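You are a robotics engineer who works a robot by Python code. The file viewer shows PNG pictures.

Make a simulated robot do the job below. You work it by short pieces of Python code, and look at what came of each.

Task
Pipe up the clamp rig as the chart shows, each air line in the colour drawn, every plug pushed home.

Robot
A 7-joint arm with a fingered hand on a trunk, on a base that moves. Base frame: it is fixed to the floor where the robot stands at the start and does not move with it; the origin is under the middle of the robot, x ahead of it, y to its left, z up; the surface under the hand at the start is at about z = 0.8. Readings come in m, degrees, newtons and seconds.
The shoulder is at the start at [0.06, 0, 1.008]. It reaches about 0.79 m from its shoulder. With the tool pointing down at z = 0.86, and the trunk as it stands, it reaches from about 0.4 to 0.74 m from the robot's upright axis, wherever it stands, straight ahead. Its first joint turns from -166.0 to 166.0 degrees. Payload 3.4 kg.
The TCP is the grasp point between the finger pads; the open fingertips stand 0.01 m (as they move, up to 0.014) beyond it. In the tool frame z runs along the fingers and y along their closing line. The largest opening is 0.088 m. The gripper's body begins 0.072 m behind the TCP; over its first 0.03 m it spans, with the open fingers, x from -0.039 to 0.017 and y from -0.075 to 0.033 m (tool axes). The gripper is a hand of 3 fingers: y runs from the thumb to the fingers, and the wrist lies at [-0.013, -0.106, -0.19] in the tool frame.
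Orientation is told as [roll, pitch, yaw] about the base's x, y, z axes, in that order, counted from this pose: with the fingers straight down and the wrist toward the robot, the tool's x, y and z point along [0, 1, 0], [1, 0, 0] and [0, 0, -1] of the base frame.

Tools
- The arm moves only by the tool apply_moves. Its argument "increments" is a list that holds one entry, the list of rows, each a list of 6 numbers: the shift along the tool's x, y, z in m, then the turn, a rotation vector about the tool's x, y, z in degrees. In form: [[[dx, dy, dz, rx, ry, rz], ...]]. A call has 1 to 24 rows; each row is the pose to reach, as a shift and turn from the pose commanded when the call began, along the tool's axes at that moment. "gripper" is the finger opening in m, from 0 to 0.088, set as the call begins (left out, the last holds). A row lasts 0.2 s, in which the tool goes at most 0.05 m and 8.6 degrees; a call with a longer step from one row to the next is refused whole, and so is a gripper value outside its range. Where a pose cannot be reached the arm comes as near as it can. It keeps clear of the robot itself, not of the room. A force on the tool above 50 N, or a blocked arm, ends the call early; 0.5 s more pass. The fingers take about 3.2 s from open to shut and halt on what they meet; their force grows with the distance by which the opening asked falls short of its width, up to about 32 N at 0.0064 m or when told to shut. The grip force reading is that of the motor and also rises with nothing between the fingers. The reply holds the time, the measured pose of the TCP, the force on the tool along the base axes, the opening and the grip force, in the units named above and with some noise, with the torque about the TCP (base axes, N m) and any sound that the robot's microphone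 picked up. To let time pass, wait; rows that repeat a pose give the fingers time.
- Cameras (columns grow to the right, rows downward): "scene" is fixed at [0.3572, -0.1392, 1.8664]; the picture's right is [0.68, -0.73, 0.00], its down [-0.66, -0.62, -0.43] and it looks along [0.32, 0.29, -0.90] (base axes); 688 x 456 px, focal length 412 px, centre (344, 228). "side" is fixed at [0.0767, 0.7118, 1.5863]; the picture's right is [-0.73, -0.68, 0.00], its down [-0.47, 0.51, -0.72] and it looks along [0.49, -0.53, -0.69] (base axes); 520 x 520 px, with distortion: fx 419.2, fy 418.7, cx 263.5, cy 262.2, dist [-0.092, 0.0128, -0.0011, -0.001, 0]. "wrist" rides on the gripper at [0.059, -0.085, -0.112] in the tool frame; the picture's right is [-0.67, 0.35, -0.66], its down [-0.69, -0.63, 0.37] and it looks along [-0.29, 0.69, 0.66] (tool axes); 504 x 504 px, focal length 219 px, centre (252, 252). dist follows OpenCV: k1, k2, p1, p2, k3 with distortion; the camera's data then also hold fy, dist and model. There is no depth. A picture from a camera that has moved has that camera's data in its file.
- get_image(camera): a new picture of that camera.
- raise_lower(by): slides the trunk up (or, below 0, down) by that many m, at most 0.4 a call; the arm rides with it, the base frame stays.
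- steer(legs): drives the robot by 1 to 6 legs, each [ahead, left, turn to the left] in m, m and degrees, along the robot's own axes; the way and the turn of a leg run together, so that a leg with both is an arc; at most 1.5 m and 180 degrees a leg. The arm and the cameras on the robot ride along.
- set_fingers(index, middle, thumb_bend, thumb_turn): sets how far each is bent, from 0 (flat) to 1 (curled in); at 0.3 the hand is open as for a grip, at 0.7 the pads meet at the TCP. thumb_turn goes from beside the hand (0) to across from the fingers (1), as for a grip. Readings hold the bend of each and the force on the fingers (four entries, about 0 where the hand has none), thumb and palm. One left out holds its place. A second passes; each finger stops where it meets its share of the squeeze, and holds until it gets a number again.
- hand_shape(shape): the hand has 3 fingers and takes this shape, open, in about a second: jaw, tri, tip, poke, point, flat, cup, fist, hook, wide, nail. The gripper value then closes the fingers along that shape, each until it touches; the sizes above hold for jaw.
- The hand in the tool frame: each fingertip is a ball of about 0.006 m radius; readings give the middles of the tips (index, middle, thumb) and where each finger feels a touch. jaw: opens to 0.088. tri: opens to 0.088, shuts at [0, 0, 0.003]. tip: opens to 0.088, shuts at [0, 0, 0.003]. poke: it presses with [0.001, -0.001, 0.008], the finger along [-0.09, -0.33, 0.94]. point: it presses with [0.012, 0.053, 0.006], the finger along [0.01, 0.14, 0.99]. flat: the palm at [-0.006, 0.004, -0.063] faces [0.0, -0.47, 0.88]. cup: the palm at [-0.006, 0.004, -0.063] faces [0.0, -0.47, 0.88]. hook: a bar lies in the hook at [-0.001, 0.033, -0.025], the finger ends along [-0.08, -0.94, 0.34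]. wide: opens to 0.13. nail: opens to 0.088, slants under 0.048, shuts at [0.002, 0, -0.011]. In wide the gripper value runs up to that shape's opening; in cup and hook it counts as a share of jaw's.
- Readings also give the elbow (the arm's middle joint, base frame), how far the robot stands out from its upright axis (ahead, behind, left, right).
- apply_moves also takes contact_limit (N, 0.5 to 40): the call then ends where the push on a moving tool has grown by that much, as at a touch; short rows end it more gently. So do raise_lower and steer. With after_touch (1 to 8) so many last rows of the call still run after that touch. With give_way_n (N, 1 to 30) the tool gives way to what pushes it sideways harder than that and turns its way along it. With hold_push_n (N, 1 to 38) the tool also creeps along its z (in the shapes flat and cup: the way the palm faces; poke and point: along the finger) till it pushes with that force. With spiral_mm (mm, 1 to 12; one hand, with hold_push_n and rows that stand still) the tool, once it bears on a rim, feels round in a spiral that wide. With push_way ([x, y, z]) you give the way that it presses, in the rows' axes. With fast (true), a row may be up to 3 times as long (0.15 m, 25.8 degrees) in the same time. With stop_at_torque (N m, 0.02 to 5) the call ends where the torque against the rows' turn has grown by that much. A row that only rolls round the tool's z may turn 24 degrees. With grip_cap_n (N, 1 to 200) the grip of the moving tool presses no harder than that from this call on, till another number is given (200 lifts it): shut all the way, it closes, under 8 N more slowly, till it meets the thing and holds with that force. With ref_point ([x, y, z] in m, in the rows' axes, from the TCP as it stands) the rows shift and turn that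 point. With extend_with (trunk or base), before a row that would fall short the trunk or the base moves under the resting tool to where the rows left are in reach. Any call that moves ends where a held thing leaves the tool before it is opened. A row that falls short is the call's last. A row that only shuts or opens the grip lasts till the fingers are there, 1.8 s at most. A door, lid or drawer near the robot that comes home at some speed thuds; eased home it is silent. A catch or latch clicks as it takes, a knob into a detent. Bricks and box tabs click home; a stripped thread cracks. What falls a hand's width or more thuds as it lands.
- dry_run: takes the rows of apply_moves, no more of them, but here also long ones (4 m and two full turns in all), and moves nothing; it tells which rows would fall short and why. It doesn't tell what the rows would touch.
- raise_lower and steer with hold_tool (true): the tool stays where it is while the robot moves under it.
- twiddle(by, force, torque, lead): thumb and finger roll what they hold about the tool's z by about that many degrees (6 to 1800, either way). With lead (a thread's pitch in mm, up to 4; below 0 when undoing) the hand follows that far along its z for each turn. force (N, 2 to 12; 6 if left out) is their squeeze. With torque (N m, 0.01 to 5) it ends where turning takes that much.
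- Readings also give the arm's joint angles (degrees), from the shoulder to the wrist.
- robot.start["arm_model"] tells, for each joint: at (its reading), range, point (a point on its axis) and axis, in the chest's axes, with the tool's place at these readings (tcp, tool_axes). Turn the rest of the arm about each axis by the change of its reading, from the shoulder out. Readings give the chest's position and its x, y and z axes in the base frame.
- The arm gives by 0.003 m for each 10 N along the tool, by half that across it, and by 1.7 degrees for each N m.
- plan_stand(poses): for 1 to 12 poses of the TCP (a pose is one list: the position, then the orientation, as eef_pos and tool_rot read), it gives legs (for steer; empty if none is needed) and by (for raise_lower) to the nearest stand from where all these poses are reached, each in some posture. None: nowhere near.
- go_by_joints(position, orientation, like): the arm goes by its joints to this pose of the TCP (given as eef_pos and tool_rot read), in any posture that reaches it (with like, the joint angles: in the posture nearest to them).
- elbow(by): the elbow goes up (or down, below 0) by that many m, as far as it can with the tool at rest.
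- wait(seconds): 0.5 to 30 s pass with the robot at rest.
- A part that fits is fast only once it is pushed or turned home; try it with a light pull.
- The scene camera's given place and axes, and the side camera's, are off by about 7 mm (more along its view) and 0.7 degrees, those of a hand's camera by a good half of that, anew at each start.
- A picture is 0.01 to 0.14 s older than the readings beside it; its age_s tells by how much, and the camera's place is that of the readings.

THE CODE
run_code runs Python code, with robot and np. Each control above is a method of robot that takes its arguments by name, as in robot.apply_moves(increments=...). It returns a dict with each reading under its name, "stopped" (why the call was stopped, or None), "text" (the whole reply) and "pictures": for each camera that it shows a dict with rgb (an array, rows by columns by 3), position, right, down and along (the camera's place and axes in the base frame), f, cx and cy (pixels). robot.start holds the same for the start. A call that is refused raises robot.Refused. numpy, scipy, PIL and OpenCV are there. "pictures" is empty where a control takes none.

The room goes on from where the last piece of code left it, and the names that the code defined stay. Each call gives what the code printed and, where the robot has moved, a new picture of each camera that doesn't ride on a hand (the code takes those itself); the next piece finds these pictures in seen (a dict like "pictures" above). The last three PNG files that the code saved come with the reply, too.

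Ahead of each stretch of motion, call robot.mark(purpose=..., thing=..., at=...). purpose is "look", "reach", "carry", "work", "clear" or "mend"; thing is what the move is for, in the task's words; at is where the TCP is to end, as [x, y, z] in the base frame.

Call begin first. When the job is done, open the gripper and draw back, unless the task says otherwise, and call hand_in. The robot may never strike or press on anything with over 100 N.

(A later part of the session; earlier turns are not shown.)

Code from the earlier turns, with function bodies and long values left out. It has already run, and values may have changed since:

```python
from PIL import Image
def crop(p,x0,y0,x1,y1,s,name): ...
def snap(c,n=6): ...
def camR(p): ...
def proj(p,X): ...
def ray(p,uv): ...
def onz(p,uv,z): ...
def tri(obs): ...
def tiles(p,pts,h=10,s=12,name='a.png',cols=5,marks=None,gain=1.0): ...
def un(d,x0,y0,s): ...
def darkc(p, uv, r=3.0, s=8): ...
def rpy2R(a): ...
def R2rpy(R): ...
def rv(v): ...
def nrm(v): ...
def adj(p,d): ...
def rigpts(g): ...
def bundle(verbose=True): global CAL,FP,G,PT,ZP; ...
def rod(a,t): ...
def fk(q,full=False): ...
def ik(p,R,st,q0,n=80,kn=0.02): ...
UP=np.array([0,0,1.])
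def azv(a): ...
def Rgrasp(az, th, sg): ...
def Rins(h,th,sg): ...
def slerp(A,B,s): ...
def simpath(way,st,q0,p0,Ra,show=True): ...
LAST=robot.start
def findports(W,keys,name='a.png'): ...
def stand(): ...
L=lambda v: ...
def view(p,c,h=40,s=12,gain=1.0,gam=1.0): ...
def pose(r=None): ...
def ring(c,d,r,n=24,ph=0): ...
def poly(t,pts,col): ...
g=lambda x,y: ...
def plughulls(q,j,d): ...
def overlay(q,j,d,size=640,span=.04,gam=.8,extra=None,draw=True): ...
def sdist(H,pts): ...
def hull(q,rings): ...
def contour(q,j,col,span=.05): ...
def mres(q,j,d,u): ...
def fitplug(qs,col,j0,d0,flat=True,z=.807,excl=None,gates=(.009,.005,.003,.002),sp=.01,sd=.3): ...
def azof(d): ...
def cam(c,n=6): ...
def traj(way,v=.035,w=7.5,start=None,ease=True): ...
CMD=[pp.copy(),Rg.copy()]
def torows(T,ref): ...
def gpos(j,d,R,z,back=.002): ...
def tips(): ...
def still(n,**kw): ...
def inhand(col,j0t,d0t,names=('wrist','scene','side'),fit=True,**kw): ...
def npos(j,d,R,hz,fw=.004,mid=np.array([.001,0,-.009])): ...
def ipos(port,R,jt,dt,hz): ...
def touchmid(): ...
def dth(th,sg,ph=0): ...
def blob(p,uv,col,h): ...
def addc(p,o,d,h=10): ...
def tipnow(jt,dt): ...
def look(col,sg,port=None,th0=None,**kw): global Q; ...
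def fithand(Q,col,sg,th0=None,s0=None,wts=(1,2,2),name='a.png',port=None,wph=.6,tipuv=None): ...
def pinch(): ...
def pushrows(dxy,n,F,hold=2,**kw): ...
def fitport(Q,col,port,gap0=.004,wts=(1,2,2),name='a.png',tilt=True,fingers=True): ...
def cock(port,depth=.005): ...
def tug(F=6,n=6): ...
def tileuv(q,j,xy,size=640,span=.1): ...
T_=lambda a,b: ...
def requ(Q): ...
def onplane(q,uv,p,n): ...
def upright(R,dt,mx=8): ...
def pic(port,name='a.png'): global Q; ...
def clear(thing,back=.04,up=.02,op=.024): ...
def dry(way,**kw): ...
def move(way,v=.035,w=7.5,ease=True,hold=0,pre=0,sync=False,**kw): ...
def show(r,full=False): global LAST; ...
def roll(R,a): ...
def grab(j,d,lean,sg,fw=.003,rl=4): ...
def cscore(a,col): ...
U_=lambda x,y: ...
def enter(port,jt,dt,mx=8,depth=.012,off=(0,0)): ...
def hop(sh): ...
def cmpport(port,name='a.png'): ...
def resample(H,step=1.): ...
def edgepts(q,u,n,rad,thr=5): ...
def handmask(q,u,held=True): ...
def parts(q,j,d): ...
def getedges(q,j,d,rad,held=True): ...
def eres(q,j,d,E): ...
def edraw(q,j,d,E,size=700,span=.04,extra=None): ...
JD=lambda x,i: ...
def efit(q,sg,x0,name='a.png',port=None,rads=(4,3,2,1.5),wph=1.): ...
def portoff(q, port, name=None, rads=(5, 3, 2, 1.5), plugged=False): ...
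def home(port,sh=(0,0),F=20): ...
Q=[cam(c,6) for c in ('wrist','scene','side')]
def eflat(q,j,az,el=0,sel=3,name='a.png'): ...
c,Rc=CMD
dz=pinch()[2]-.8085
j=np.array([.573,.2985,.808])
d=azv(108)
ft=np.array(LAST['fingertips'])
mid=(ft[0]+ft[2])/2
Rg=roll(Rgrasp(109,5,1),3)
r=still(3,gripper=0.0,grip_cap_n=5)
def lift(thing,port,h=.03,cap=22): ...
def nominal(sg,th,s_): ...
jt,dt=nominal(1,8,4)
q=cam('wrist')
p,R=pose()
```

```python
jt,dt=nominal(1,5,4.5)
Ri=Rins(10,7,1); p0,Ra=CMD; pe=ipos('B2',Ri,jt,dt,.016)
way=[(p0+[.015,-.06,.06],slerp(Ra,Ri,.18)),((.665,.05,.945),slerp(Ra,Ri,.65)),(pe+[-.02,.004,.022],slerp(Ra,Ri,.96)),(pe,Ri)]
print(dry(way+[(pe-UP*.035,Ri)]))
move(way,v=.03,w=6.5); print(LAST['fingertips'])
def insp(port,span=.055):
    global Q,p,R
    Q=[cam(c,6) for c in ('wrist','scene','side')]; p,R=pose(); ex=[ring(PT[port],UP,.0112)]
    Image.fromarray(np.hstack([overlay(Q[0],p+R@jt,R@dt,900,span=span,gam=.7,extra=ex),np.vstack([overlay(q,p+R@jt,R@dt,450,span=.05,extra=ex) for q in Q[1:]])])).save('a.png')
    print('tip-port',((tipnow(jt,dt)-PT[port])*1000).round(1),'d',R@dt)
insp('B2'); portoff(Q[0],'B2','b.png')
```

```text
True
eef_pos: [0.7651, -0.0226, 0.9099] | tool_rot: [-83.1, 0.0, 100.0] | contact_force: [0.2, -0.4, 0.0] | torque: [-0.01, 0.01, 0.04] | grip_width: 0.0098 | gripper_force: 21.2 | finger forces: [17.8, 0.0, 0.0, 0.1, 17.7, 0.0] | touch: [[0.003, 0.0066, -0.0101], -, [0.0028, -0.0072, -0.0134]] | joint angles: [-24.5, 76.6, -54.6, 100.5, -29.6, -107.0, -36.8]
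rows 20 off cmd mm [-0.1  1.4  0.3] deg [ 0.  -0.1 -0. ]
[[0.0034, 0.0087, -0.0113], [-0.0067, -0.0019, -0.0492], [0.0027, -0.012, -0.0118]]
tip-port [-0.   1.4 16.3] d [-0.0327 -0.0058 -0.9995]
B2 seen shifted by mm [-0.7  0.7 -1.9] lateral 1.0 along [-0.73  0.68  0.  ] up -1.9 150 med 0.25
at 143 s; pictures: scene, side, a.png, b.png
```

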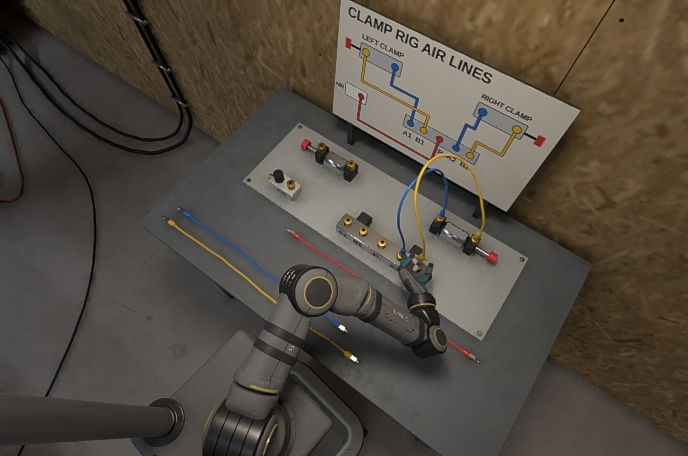

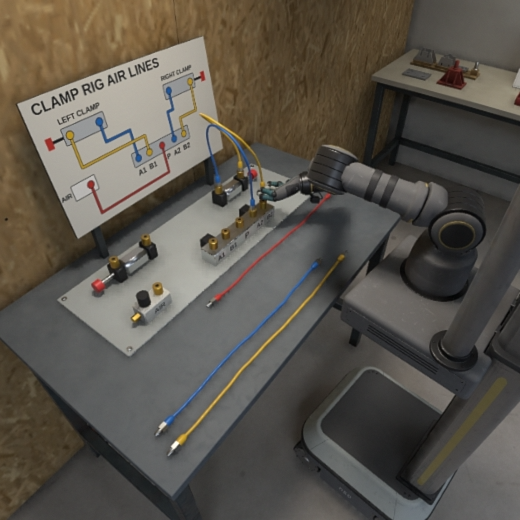

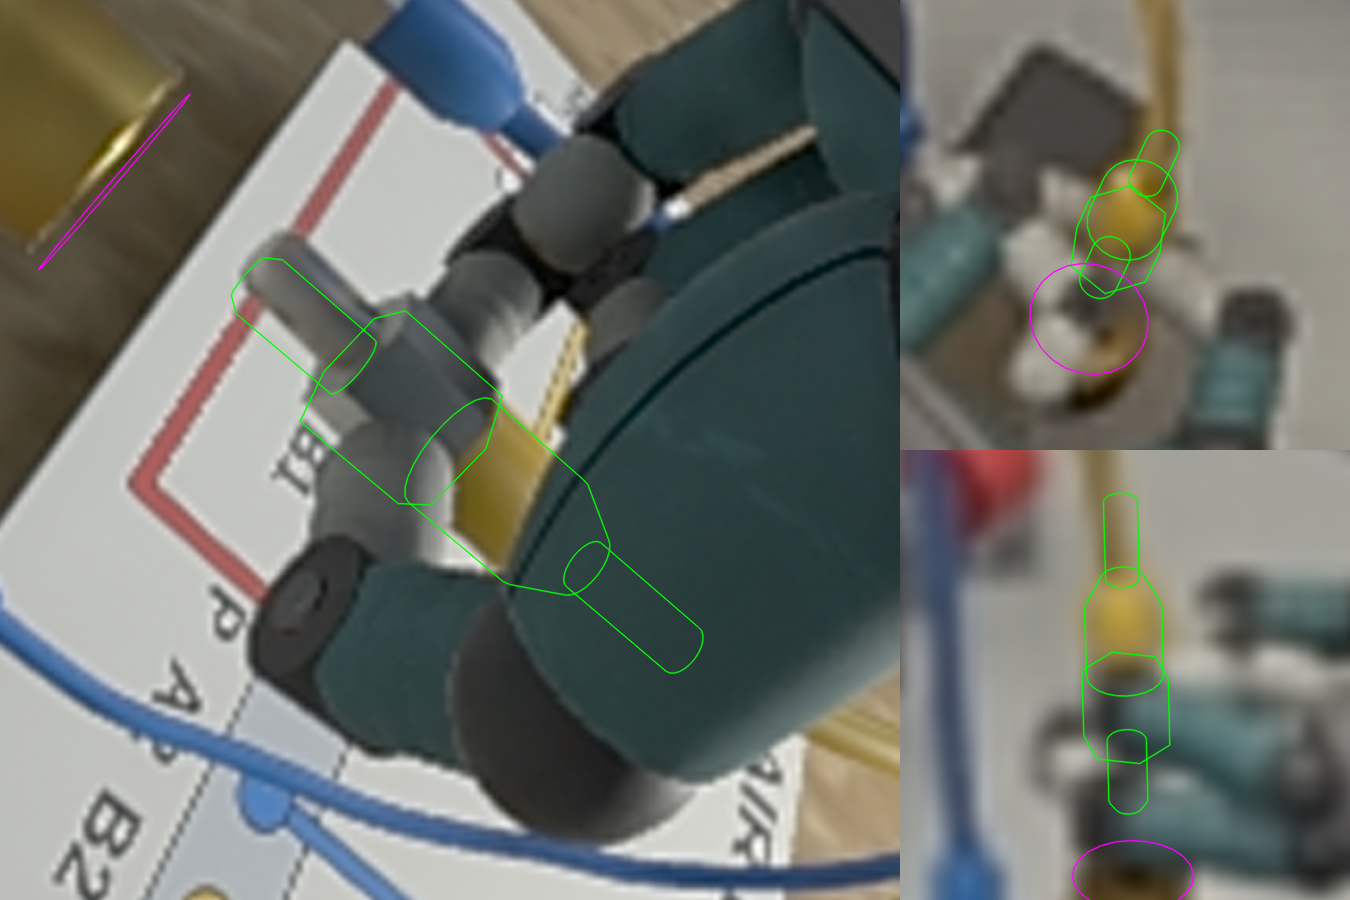

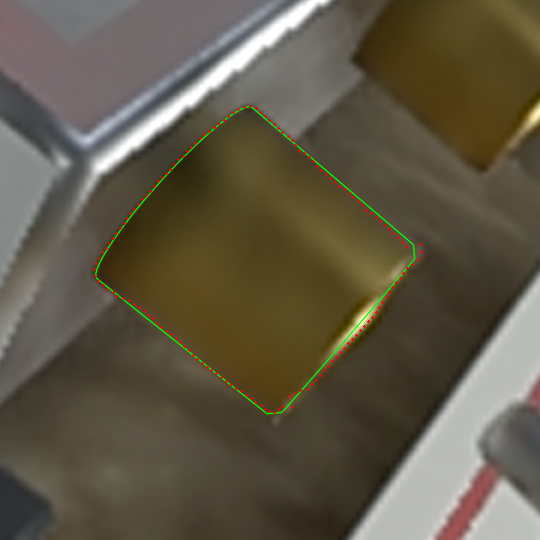

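```python
jt,dt=efit(Q[0],1,(4.5,3),port='B2',name='b.png',wph=2)
def near(port,off,mx=3,hz=.0055):
    p,R=pose(); e=p-CMD[0]; Rn=upright(R,dt,mx); Rc=Rn@R.T@CMD[1]
    move([(ipos(port,Rn,jt,dt,hz)+np.array(off)*1e-3-e*.7,Rc)],v=.004,w=2,contact_limit=5); print(LAST['fingertips'])
robot.mark(purpose='work',thing='yellow plug into port B2',at=L(PT['B2']+[.011,0,.011]))
near('B2',(-.7,.7,-1),mx=1)
q=cam('wrist'); jt,dt=efit(q,1,(4.5,3),port='B2',name=None,wph=2); insp('B2',.045); po=portoff(Q[0],'B2')
```

```text
efit [ 3.   0.7 -1.1 -4.2 -1.8] perp 0.0 [17, 0, 42] med 0.25 d [-0.1842 -0.0649 -0.9807] ('tip-port', array([-5.5, -0.4, 15.1]))
eef_pos: [0.7692, -0.0238, 0.8994] | tool_rot: [-84.0, -0.1, 100.0] | contact_force: [-0.6, -0.5, -0.8] | torque: [-0.02, -0.02, -0.01] | grip_width: 0.0097 | gripper_force: 21.5 | finger forces: [18.2, 0.0, 0.0, 0.0, 18.2, 0.0] | touch: [[0.0032, 0.0064, -0.011], -, [0.003, -0.0083, -0.0127]] | joint angles: [-23.3, 78.4, -53.0, 98.1, -28.3, -106.6, -38.0]
rows 5 off cmd mm [-0.3 -1.1  0. ] deg [-0.1 -0.  -0. ]
[[0.0034, 0.0087, -0.0113], [-0.0067, -0.0019, -0.0492], [0.0034, -0.0119, -0.013]]
efit [ 5.4 -0.2 -0.  -2.1 -0.7] perp -0.9 [15, 0, 44] med 0.24 d [-0.1368 -0.0351 -0.99  ] ('tip-port', array([ 0.7, -1.5,  6. ]))
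tip-port [ 0.7 -1.5  6. ] d [-0.1368 -0.0351 -0.99  ]
B2 seen shifted by mm [ 0.9 -0.8 -0.1] lateral -1.2 along [-0.76  0.65  0.  ] up -0.1 129 med 0.36
at 144 s; pictures: scene, side, b.png, a.png
```

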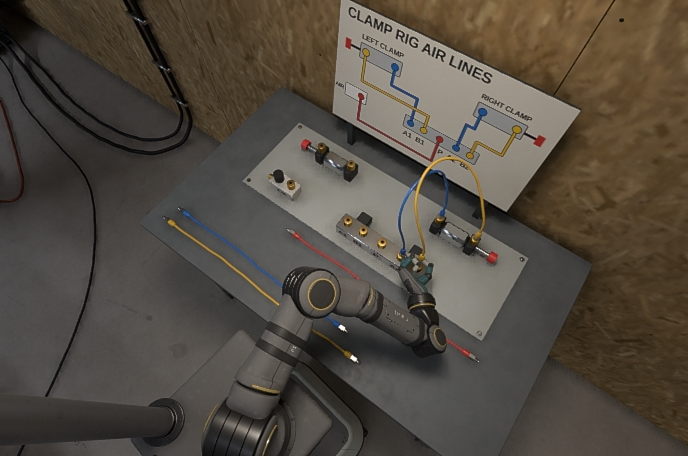

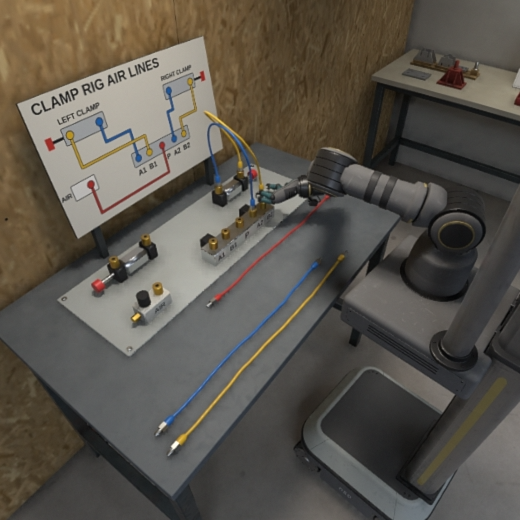

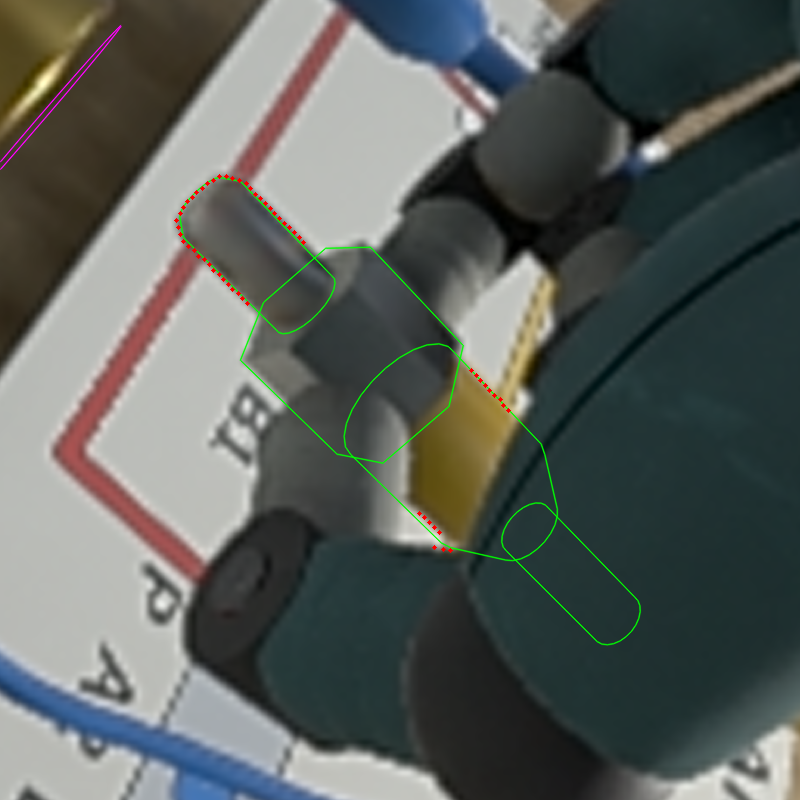

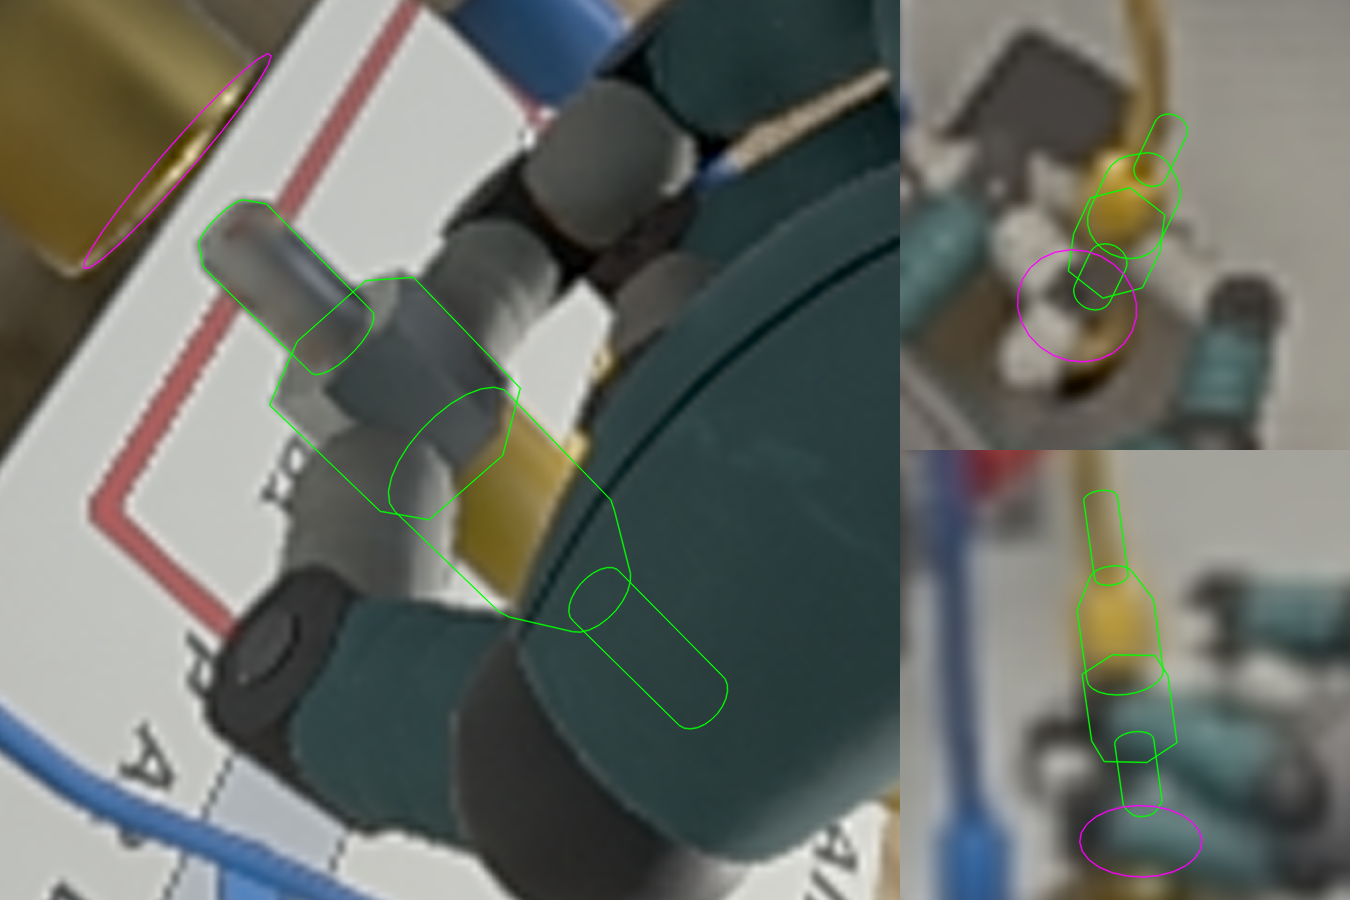

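```python
def down(sh,dz=.016):
    c,Rc=CMD; sh=np.r_[sh,0]*1e-3
    move([(c+sh-UP*.003,Rc),(c+sh-UP*dz,Rc)],v=.0018,ease=False,contact_limit=5)
down((.6,1.2)); insp('B2',.045); po=portoff(Q[0],'B2')
```

```text
eef_pos: [0.7713, -0.0215, 0.8924] | tool_rot: [-84.0, -0.1, 100.0] | contact_force: [-1.0, 0.8, 2.9] | torque: [0.0, 0.01, -0.04] | grip_width: 0.0099 | gripper_force: 21.9 | finger forces: [19.2, 0.0, 0.1, 0.0, 18.4, 0.1] | touch: [[0.0031, 0.0072, -0.0112], -, [0.0025, -0.0083, -0.0131]] | joint angles: [-22.9, 79.3, -52.2, 97.2, -27.9, -106.2, -38.5] | stopped in row 8: the force on the tool changed by as much as was asked; the commanded pose now lies on the ro
rows 10 off cmd mm [0. 0. 0.] deg [0. 0. 0.]
tip-port [ 2.8  0.8 -1. ] d [-0.1368 -0.0351 -0.99  ]
B2 seen shifted by mm [ 0.7 -0.5 -0.7] lateral -0.9 along [-0.75  0.66  0.  ] up -0.7 141 med 0.27
at 146 s; pictures: scene, side, a.png
```

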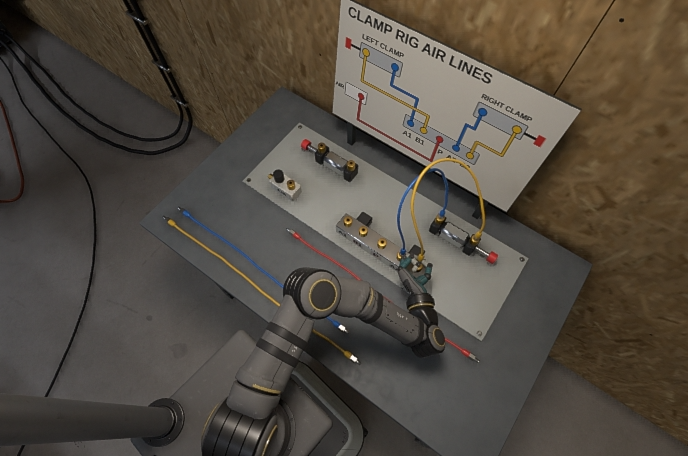

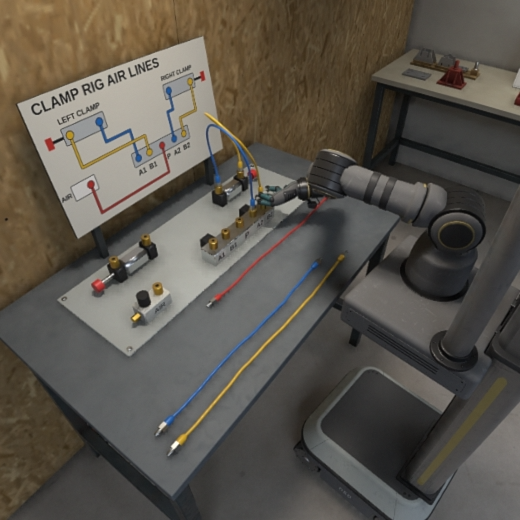

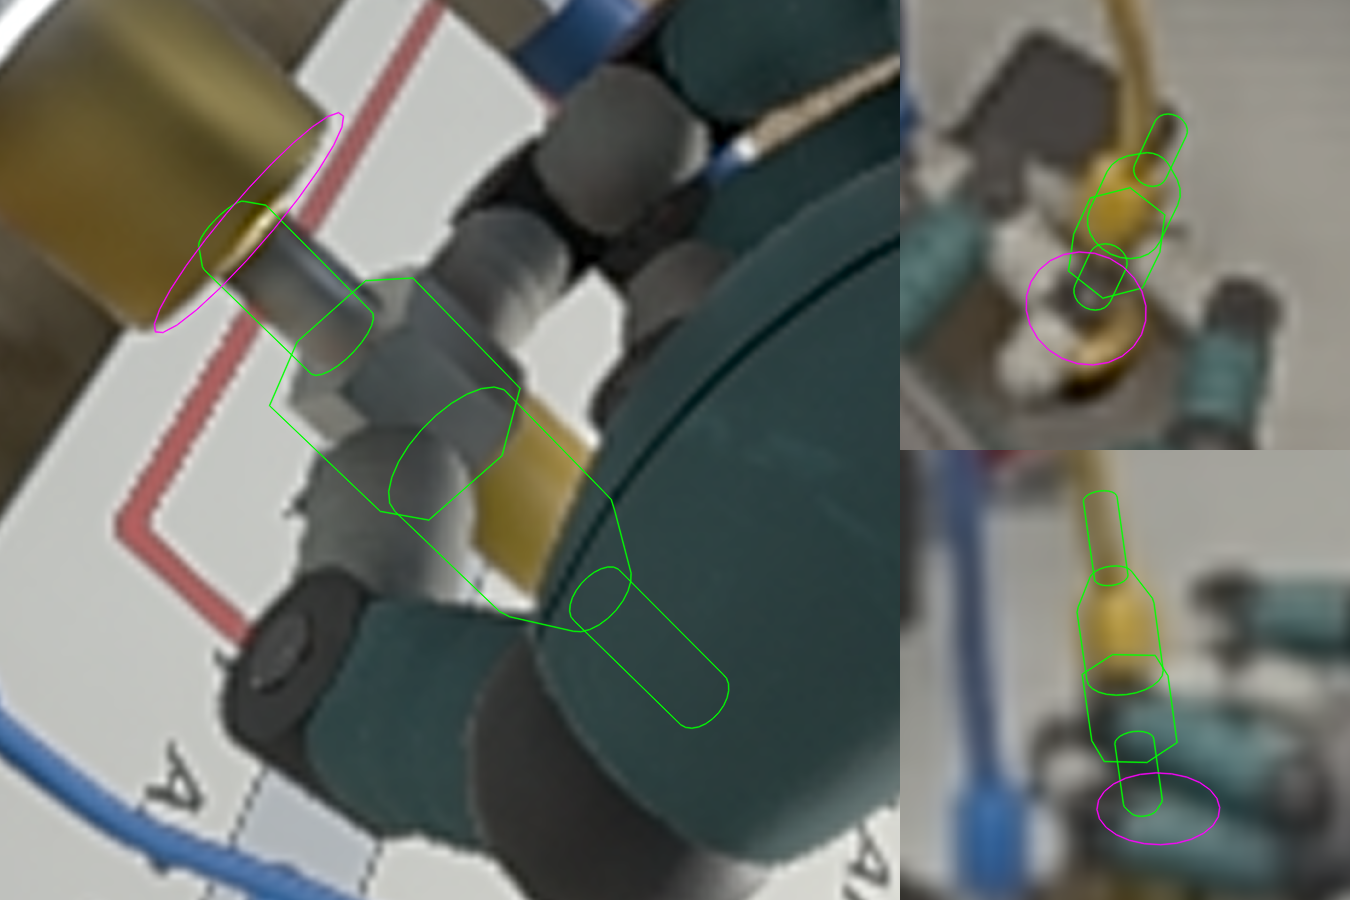

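```python
pushrows(np.array([-.0024,-.0026]),4,2.5,hold=3); print(LAST['fingertips']); insp('B2',.045); po=portoff(Q[0],'B2'); print((pinch()-PT['B2'])*1000)
```

```text
eef_pos: [0.7671, -0.0236, 0.8906] | tool_rot: [-84.0, -0.1, 100.1] | contact_force: [0.3, 0.3, -0.4] | mean force: [0.02, 0.03, -0.16] | torque: [0.02, 0.0, 0.0] | grip_width: 0.0099 | gripper_force: 22.4 | finger forces: [19.0, 0.0, 0.0, 0.0, 18.5, 0.0] | touch: [[0.0032, 0.0065, -0.0107], -, [0.002, -0.0083, -0.0132]] | joint angles: [-22.6, 79.5, -52.1, 97.5, -28.0, -106.8, -38.9]
[[0.0034, 0.0087, -0.0113], [-0.0067, -0.0019, -0.0492], [0.0014, -0.012, -0.0135]]
tip-port [-1.4 -1.3 -2.8] d [-0.1367 -0.0353 -0.99  ]
B2 seen shifted by mm [ 0.9 -0.7 -0.4] lateral -1.1 along [-0.75  0.66  0.  ] up -0.4 147 med 0.25
[ 1.6352 -0.3874 20.9145]
at 148 s; pictures: scene, side, a.png
```

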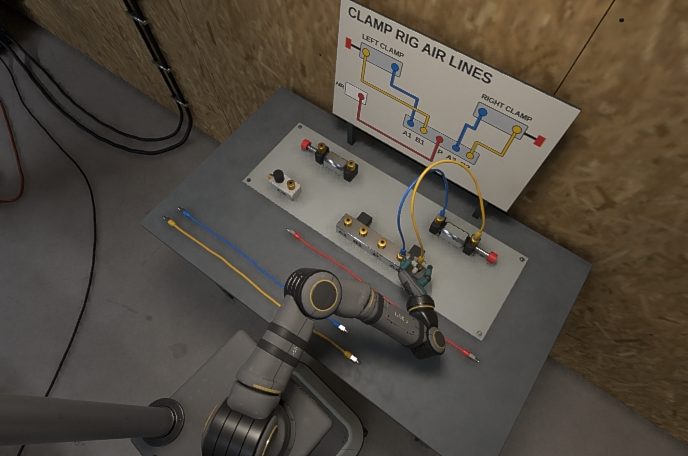

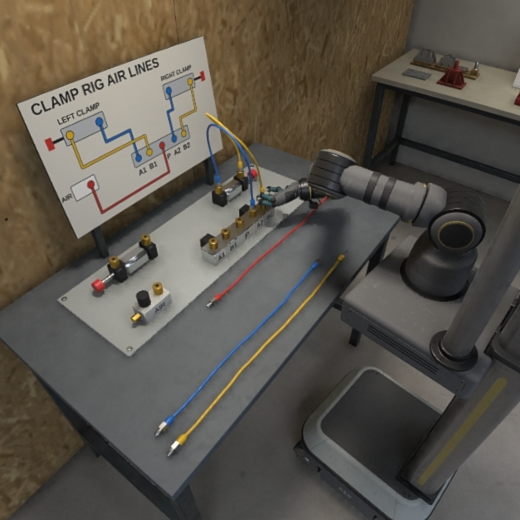

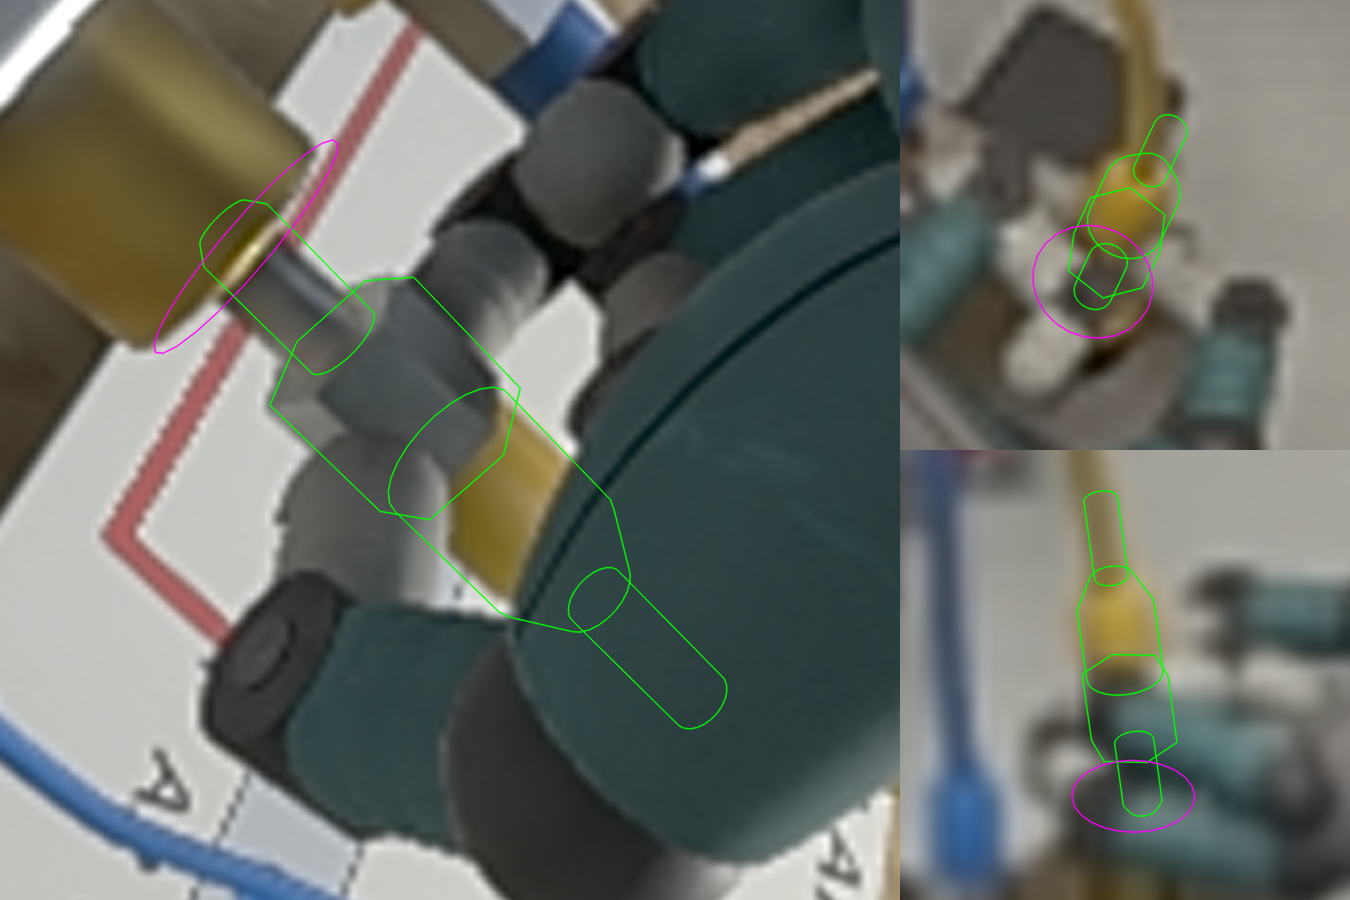

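```python
ok=home('B2',(-1.0,-.6)); insp('B2',.045)
```

```text
eef_pos: [0.7649, -0.025, 0.8798] | tool_rot: [-84.2, -0.3, 100.1] | contact_force: [-1.8, 2.1, 15.0] | mean force: [-1.49, 1.89, 12.94] | torque: [0.03, 0.15, -0.03] | grip_width: 0.0097 | gripper_force: 21.8 | finger forces: [19.8, 0.0, 0.0, 0.0, 16.5, 0.0] | touch: [[0.0021, 0.0056, -0.0114], -, [-0.0002, -0.0075, -0.012]] | joint angles: [-21.6, 81.2, -51.0, 96.0, -27.3, -106.8, -39.8]
pinch-port [ 0.  -1.8 11.1] [[0.0027, 0.0086, -0.0119], [-0.0067, -0.0019, -0.0492], [-0.0001, -0.0121, -0.012]]
socket moment [ 0.026 -0.038 -0.004] move top toward [-0.038 -0.026  0.   ]
tip-port [ -3.5  -2.6 -13.7] d [-0.1339 -0.0313 -0.9905]
at 150 s; pictures: scene, side, a.png
```

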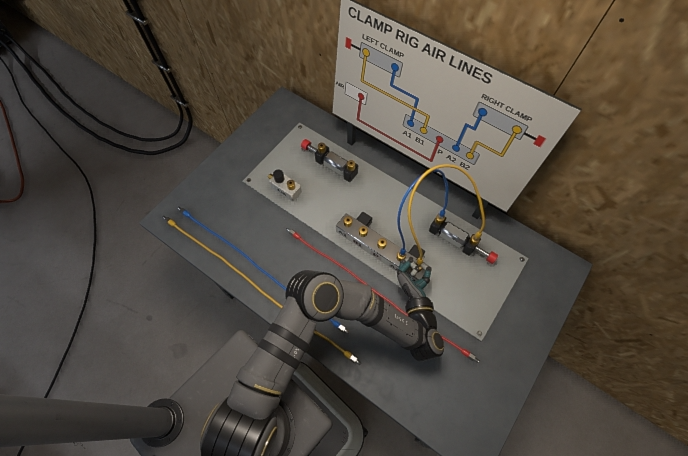

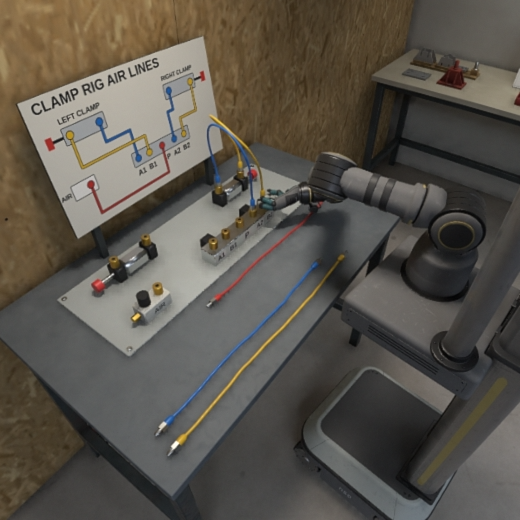

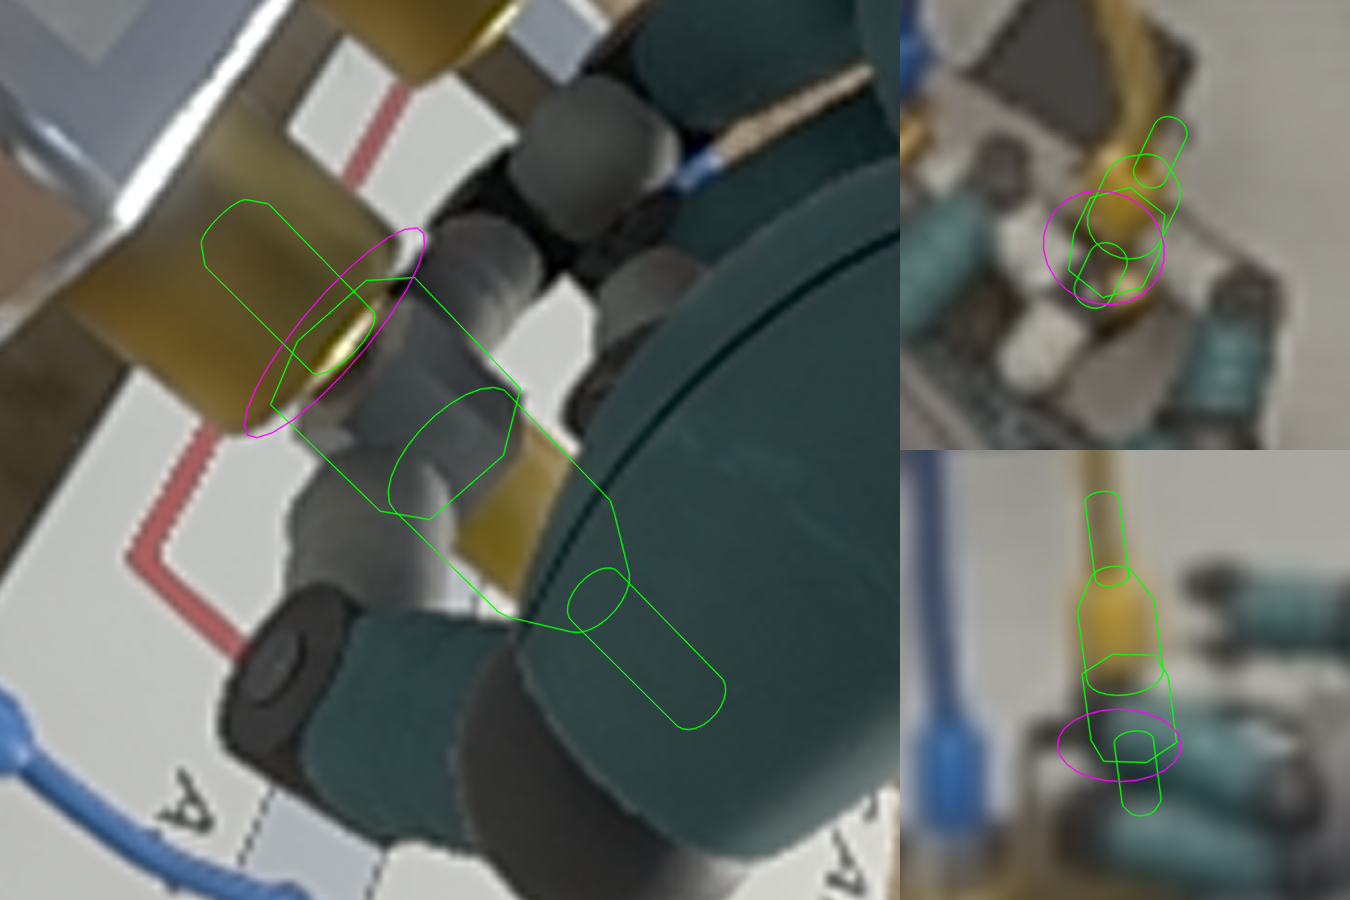

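```python
r=pushrows(np.array([-.0003,0]),1,24,hold=5,grip_cap_n=28); print((pinch()-PT['B2'])*1000); cock('B2'); insp('B2',.045)
```

```text
eef_pos: [0.7657, -0.0248, 0.8731] | tool_rot: [-84.2, -0.3, 100.2] | contact_force: [-1.3, 0.1, 19.5] | mean force: [-0.7, 1.28, 16.61] | torque: [0.12, 0.26, 0.02] | grip_width: 0.0087 | gripper_force: 27.6 | finger forces: [28.9, 0.0, 0.0, 0.0, 24.6, 0.1] | touch: [[0.0032, 0.0066, -0.0103], -, [-0.0016, -0.0078, -0.0134]] | joint angles: [-21.1, 82.1, -50.4, 95.1, -27.0, -106.7, -40.3] | heard: snap
[ 0.6046 -1.0894  4.7794]
socket moment [0.154 0.028 0.031] move top toward [ 0.028 -0.154  0.   ]
tip-port [ -2.7  -2.4 -20.4] d [-0.1339 -0.0315 -0.9905]
at 152 s; pictures: scene, side, a.png
```

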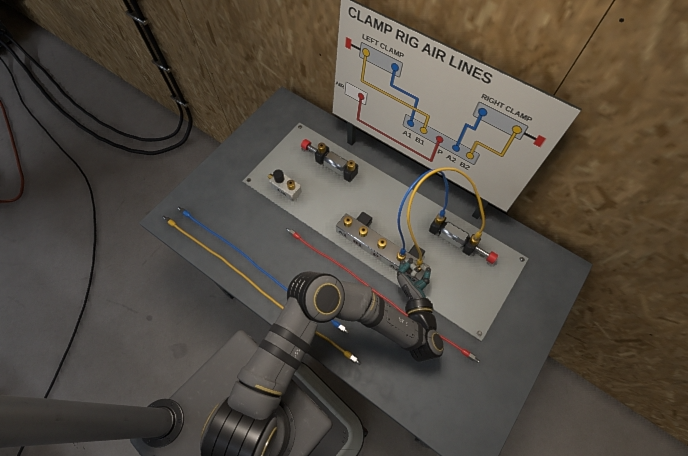

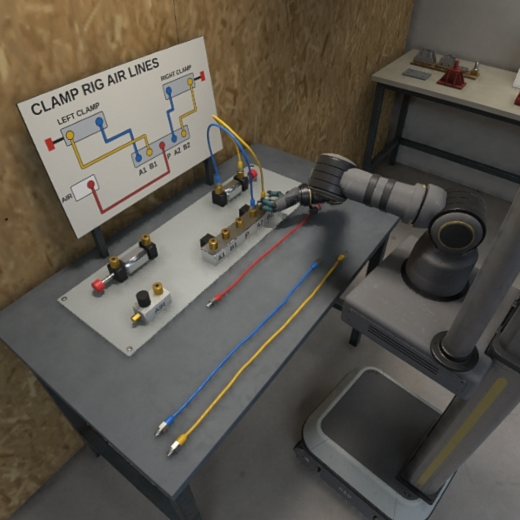

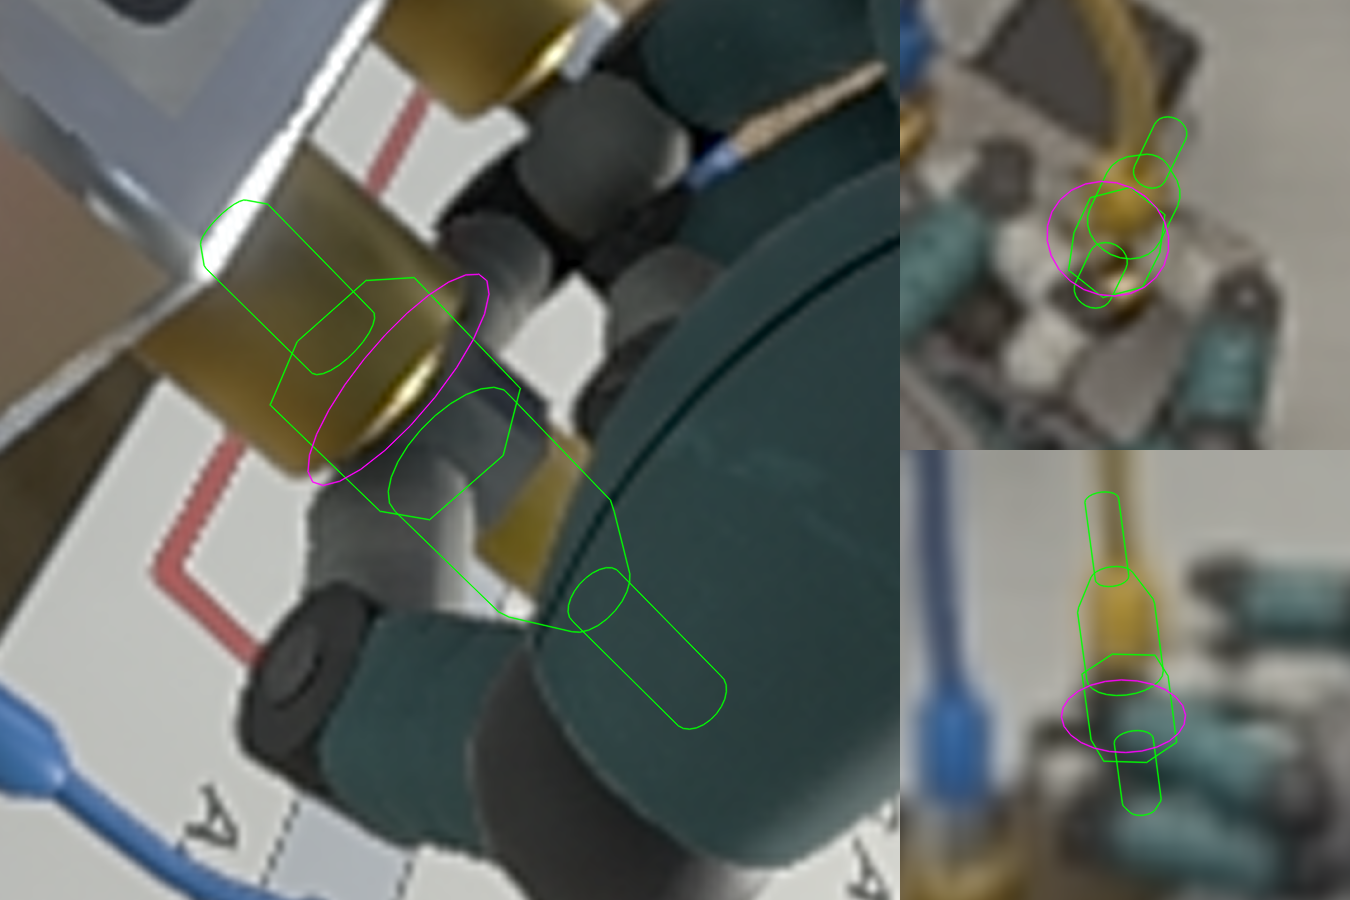

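```python
r=tug(5,6)
if r['contact_force'][2]<-2.5: clear('yellow plug in port B2',back=.06,up=.03)
Q=[cam(c,6) for c in ('wrist','scene','side')]; crop(Q[0],20,140,340,460,3,'a.png')
fitport(Q,'Y','B2',.001,name=None); fitport(Q,'Y','RY',.001,name=None)
```

```text
eef_pos: [0.7656, -0.0256, 0.879] | tool_rot: [-84.2, -0.1, 100.0] | contact_force: [-1.8, -0.6, -7.6] | mean force: [-1.46, 0.25, -3.24] | torque: [-0.03, -0.07, -0.04] | grip_width: 0.0079 | gripper_force: 28.5 | finger forces: [25.1, 0.0, 0.1, 0.0, 25.5, 0.0] | touch: [[0.0025, 0.0051, -0.0115], -, [0.0022, -0.0075, -0.0128]] | joint angles: [-21.6, 81.0, -50.8, 96.3, -27.5, -106.9, -40.2]
pinch rose mm 4.0542581545367495
eef_pos: [0.7061, -0.0354, 0.9078] | tool_rot: [-84.2, -0.1, 100.0] | contact_force: [-0.7, 0.3, -0.4] | torque: [-0.02, 0.04, 0.02] | grip_width: 0.0236 | gripper_force: 0.1 | finger forces: [0.0, 0.1, 0.1, 0.0, 0.2, 0.0] | joint angles: [-20.7, 69.9, -49.2, 112.7, -39.0, -113.0, -49.2]
rows 7 off cmd mm [-0.4  0.6 -1.2] deg [ 0.  0. -0.]
B2 gap mm 2.1 tilt [2.9 4.4] [ 0.  -0.  -1.6  0.  -0.  -0.2  0.   0.  -0.3] [64, 13, 13] rms 0.25
RY gap mm 1.9 tilt [ 1.7 -1. ] [-0.   0.  -1.   0.  -0.  -0.8 -0.  -0.  -0.5] [87, 18, 21] rms 0.21
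at 156 s; pictures: scene, side, a.png
```

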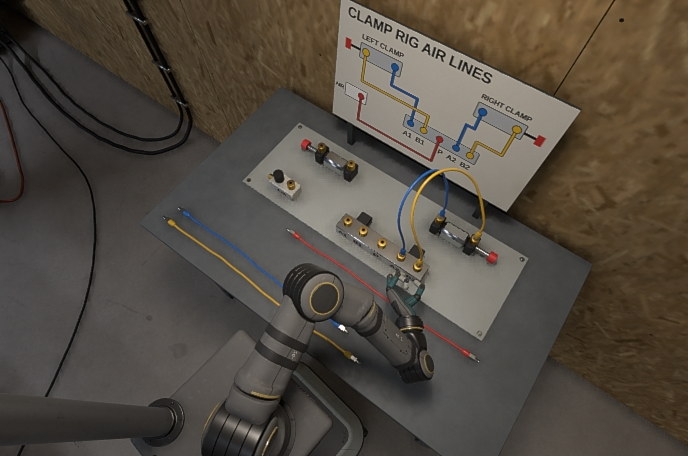

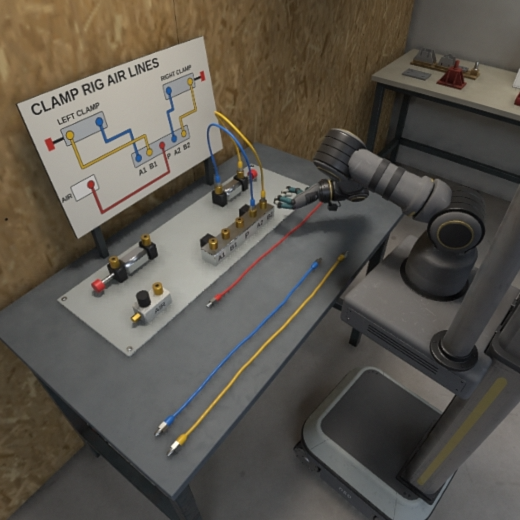

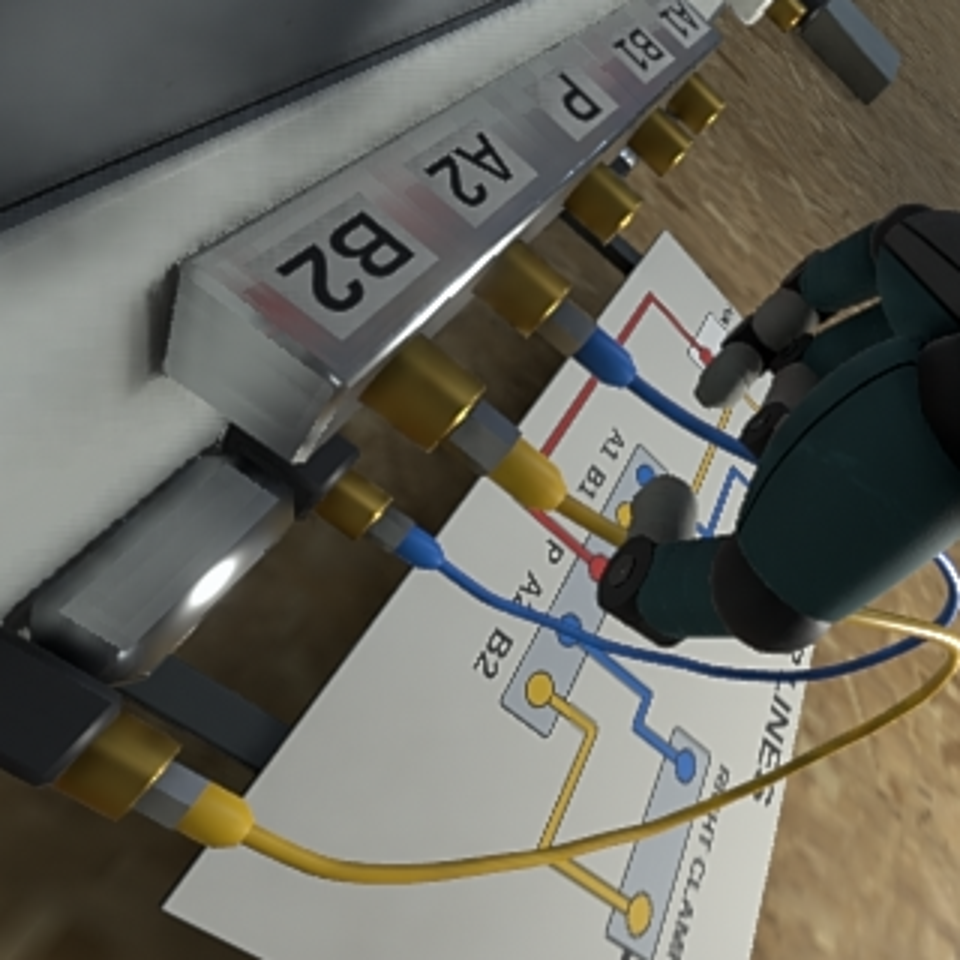

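```python
def seats(q,ports,name='a.png',size=400):
    Image.fromarray(np.hstack([overlay(q,PT[k]+UP*.004,-UP,size,span=.022,gam=.6,draw=False) for k in ports])).save(name)
seats(Q[0],['A2','B2','RB','RY'])
```

```text
at 156 s; pictures: a.png
```

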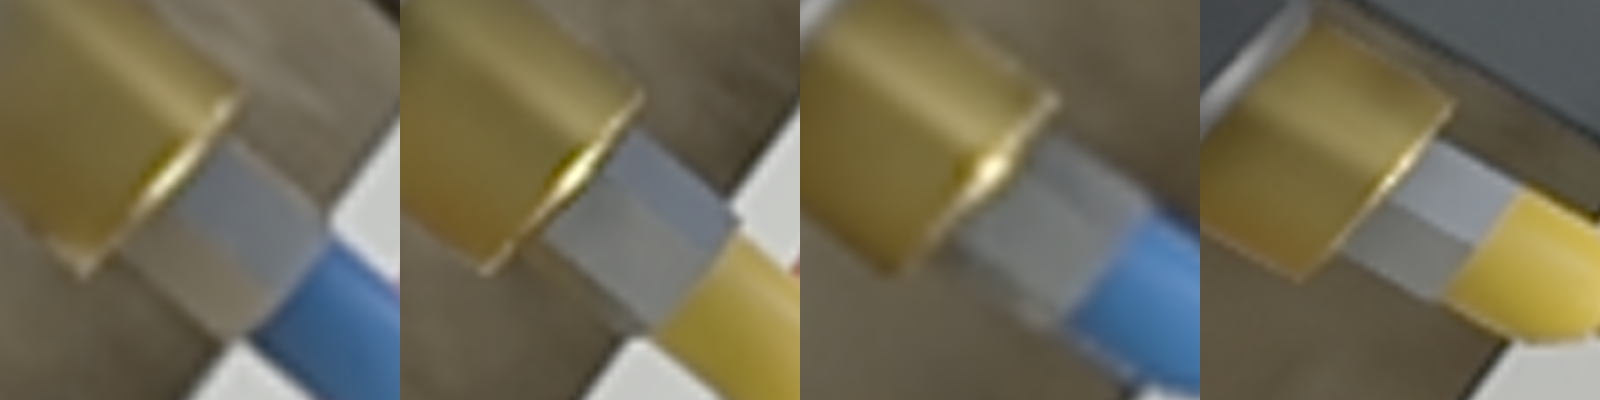

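```python
j=np.array([.5137,.0236,.8075]); d=azv(-83.5)
robot.mark(purpose='reach',thing='second blue air line plug',at=L(j+[0,-.007,-.011]))
show(robot.steer(legs=[[-0.05,0.25,0]])); CMD[:]=pose(); print(stand())
ft=np.array(LAST['fingertips']); MID=(ft[0]+ft[2])/2; print(ft)
Rg=roll(Rgrasp(azof(d),18,-1),3); p0,Ra=CMD; ph=npos(j,d,Rg,.023,fw=.004,mid=MID)
way=[((.62,.11,.89),slerp(Ra,Rg,.5)),(ph+[.015,.008,.025],slerp(Ra,Rg,.95)),(ph,Rg)]
Ri=Rins(48,18,-1)
print(dry(way),dry(way+[(ph-UP*.015,Rg),(ph+UP*.015,Rg),(ph+[.06,.03,.08],slerp(Rg,Ri,.2)),((.71,.19,.97),slerp(Rg,Ri,.7)),(PT['LB']+[0,0,.05],Ri),(PT['LB']+[0.007,.007,.0],Ri)]))
```

```text
eef_pos: [0.6577, 0.2108, 0.9088] | tool_rot: [-84.2, 0.0, 99.9] | contact_force: [0.4, 0.4, 0.9] | torque: [0.0, 0.02, -0.04] | grip_width: 0.0236 | gripper_force: 0.2 | finger forces: [0.1, 0.0, 0.1, 0.0, 0.0, 0.0] | joint angles: [-20.8, 69.9, -49.3, 112.7, -39.1, -113.0, -49.1]
(0.1197, 0.2291, np.float64(-0.14896869105850194), 1.0866)
[[ 0.0025  0.018  -0.0098]
 [-0.008  -0.0022 -0.0396]
 [ 0.0012 -0.0192 -0.011 ]]
True True
at 158 s; pictures: scene, side
```

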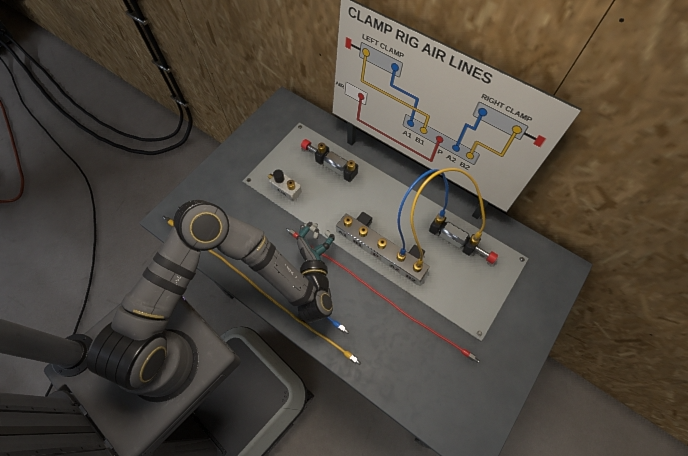

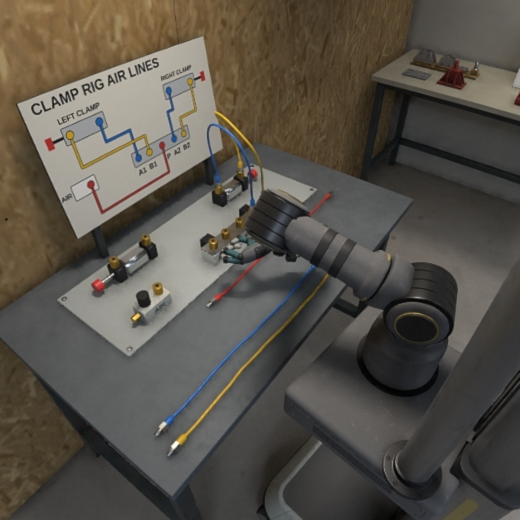

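```python
def camlow(way): return min((p+R@[.059,-.085,-.115])[2] for p,R in traj(way,start=tuple(CMD)))
print(camlow(way)); assert camlow(way)>.845
move(way,sync=True)
q=cam('wrist'); j1,d1=eflat(q,j,-83.5,0,sel=1)
```

```text
0.8621855777984406
eef_pos: [0.5134, 0.014, 0.8126] | tool_rot: [-17.9, -3.0, 6.2] | contact_force: [0.2, 0.0, -0.6] | torque: [-0.04, 0.02, 0.03] | grip_width: 0.0236 | gripper_force: 0.1 | finger forces: [0.0, 0.0, 0.0, 0.0, 0.0, 0.1] | joint angles: [-4.7, 45.0, -43.1, 132.7, -42.5, -47.7, 16.7]
rows 17 off cmd mm [-2.4 -0.8 -1.1] deg [ 0.1  0.  -0.3]
eflat [513.2  25.5 -83.1   0.4] [82, 13, 10] med 0.14
at 162 s; pictures: scene, side, a.png
```

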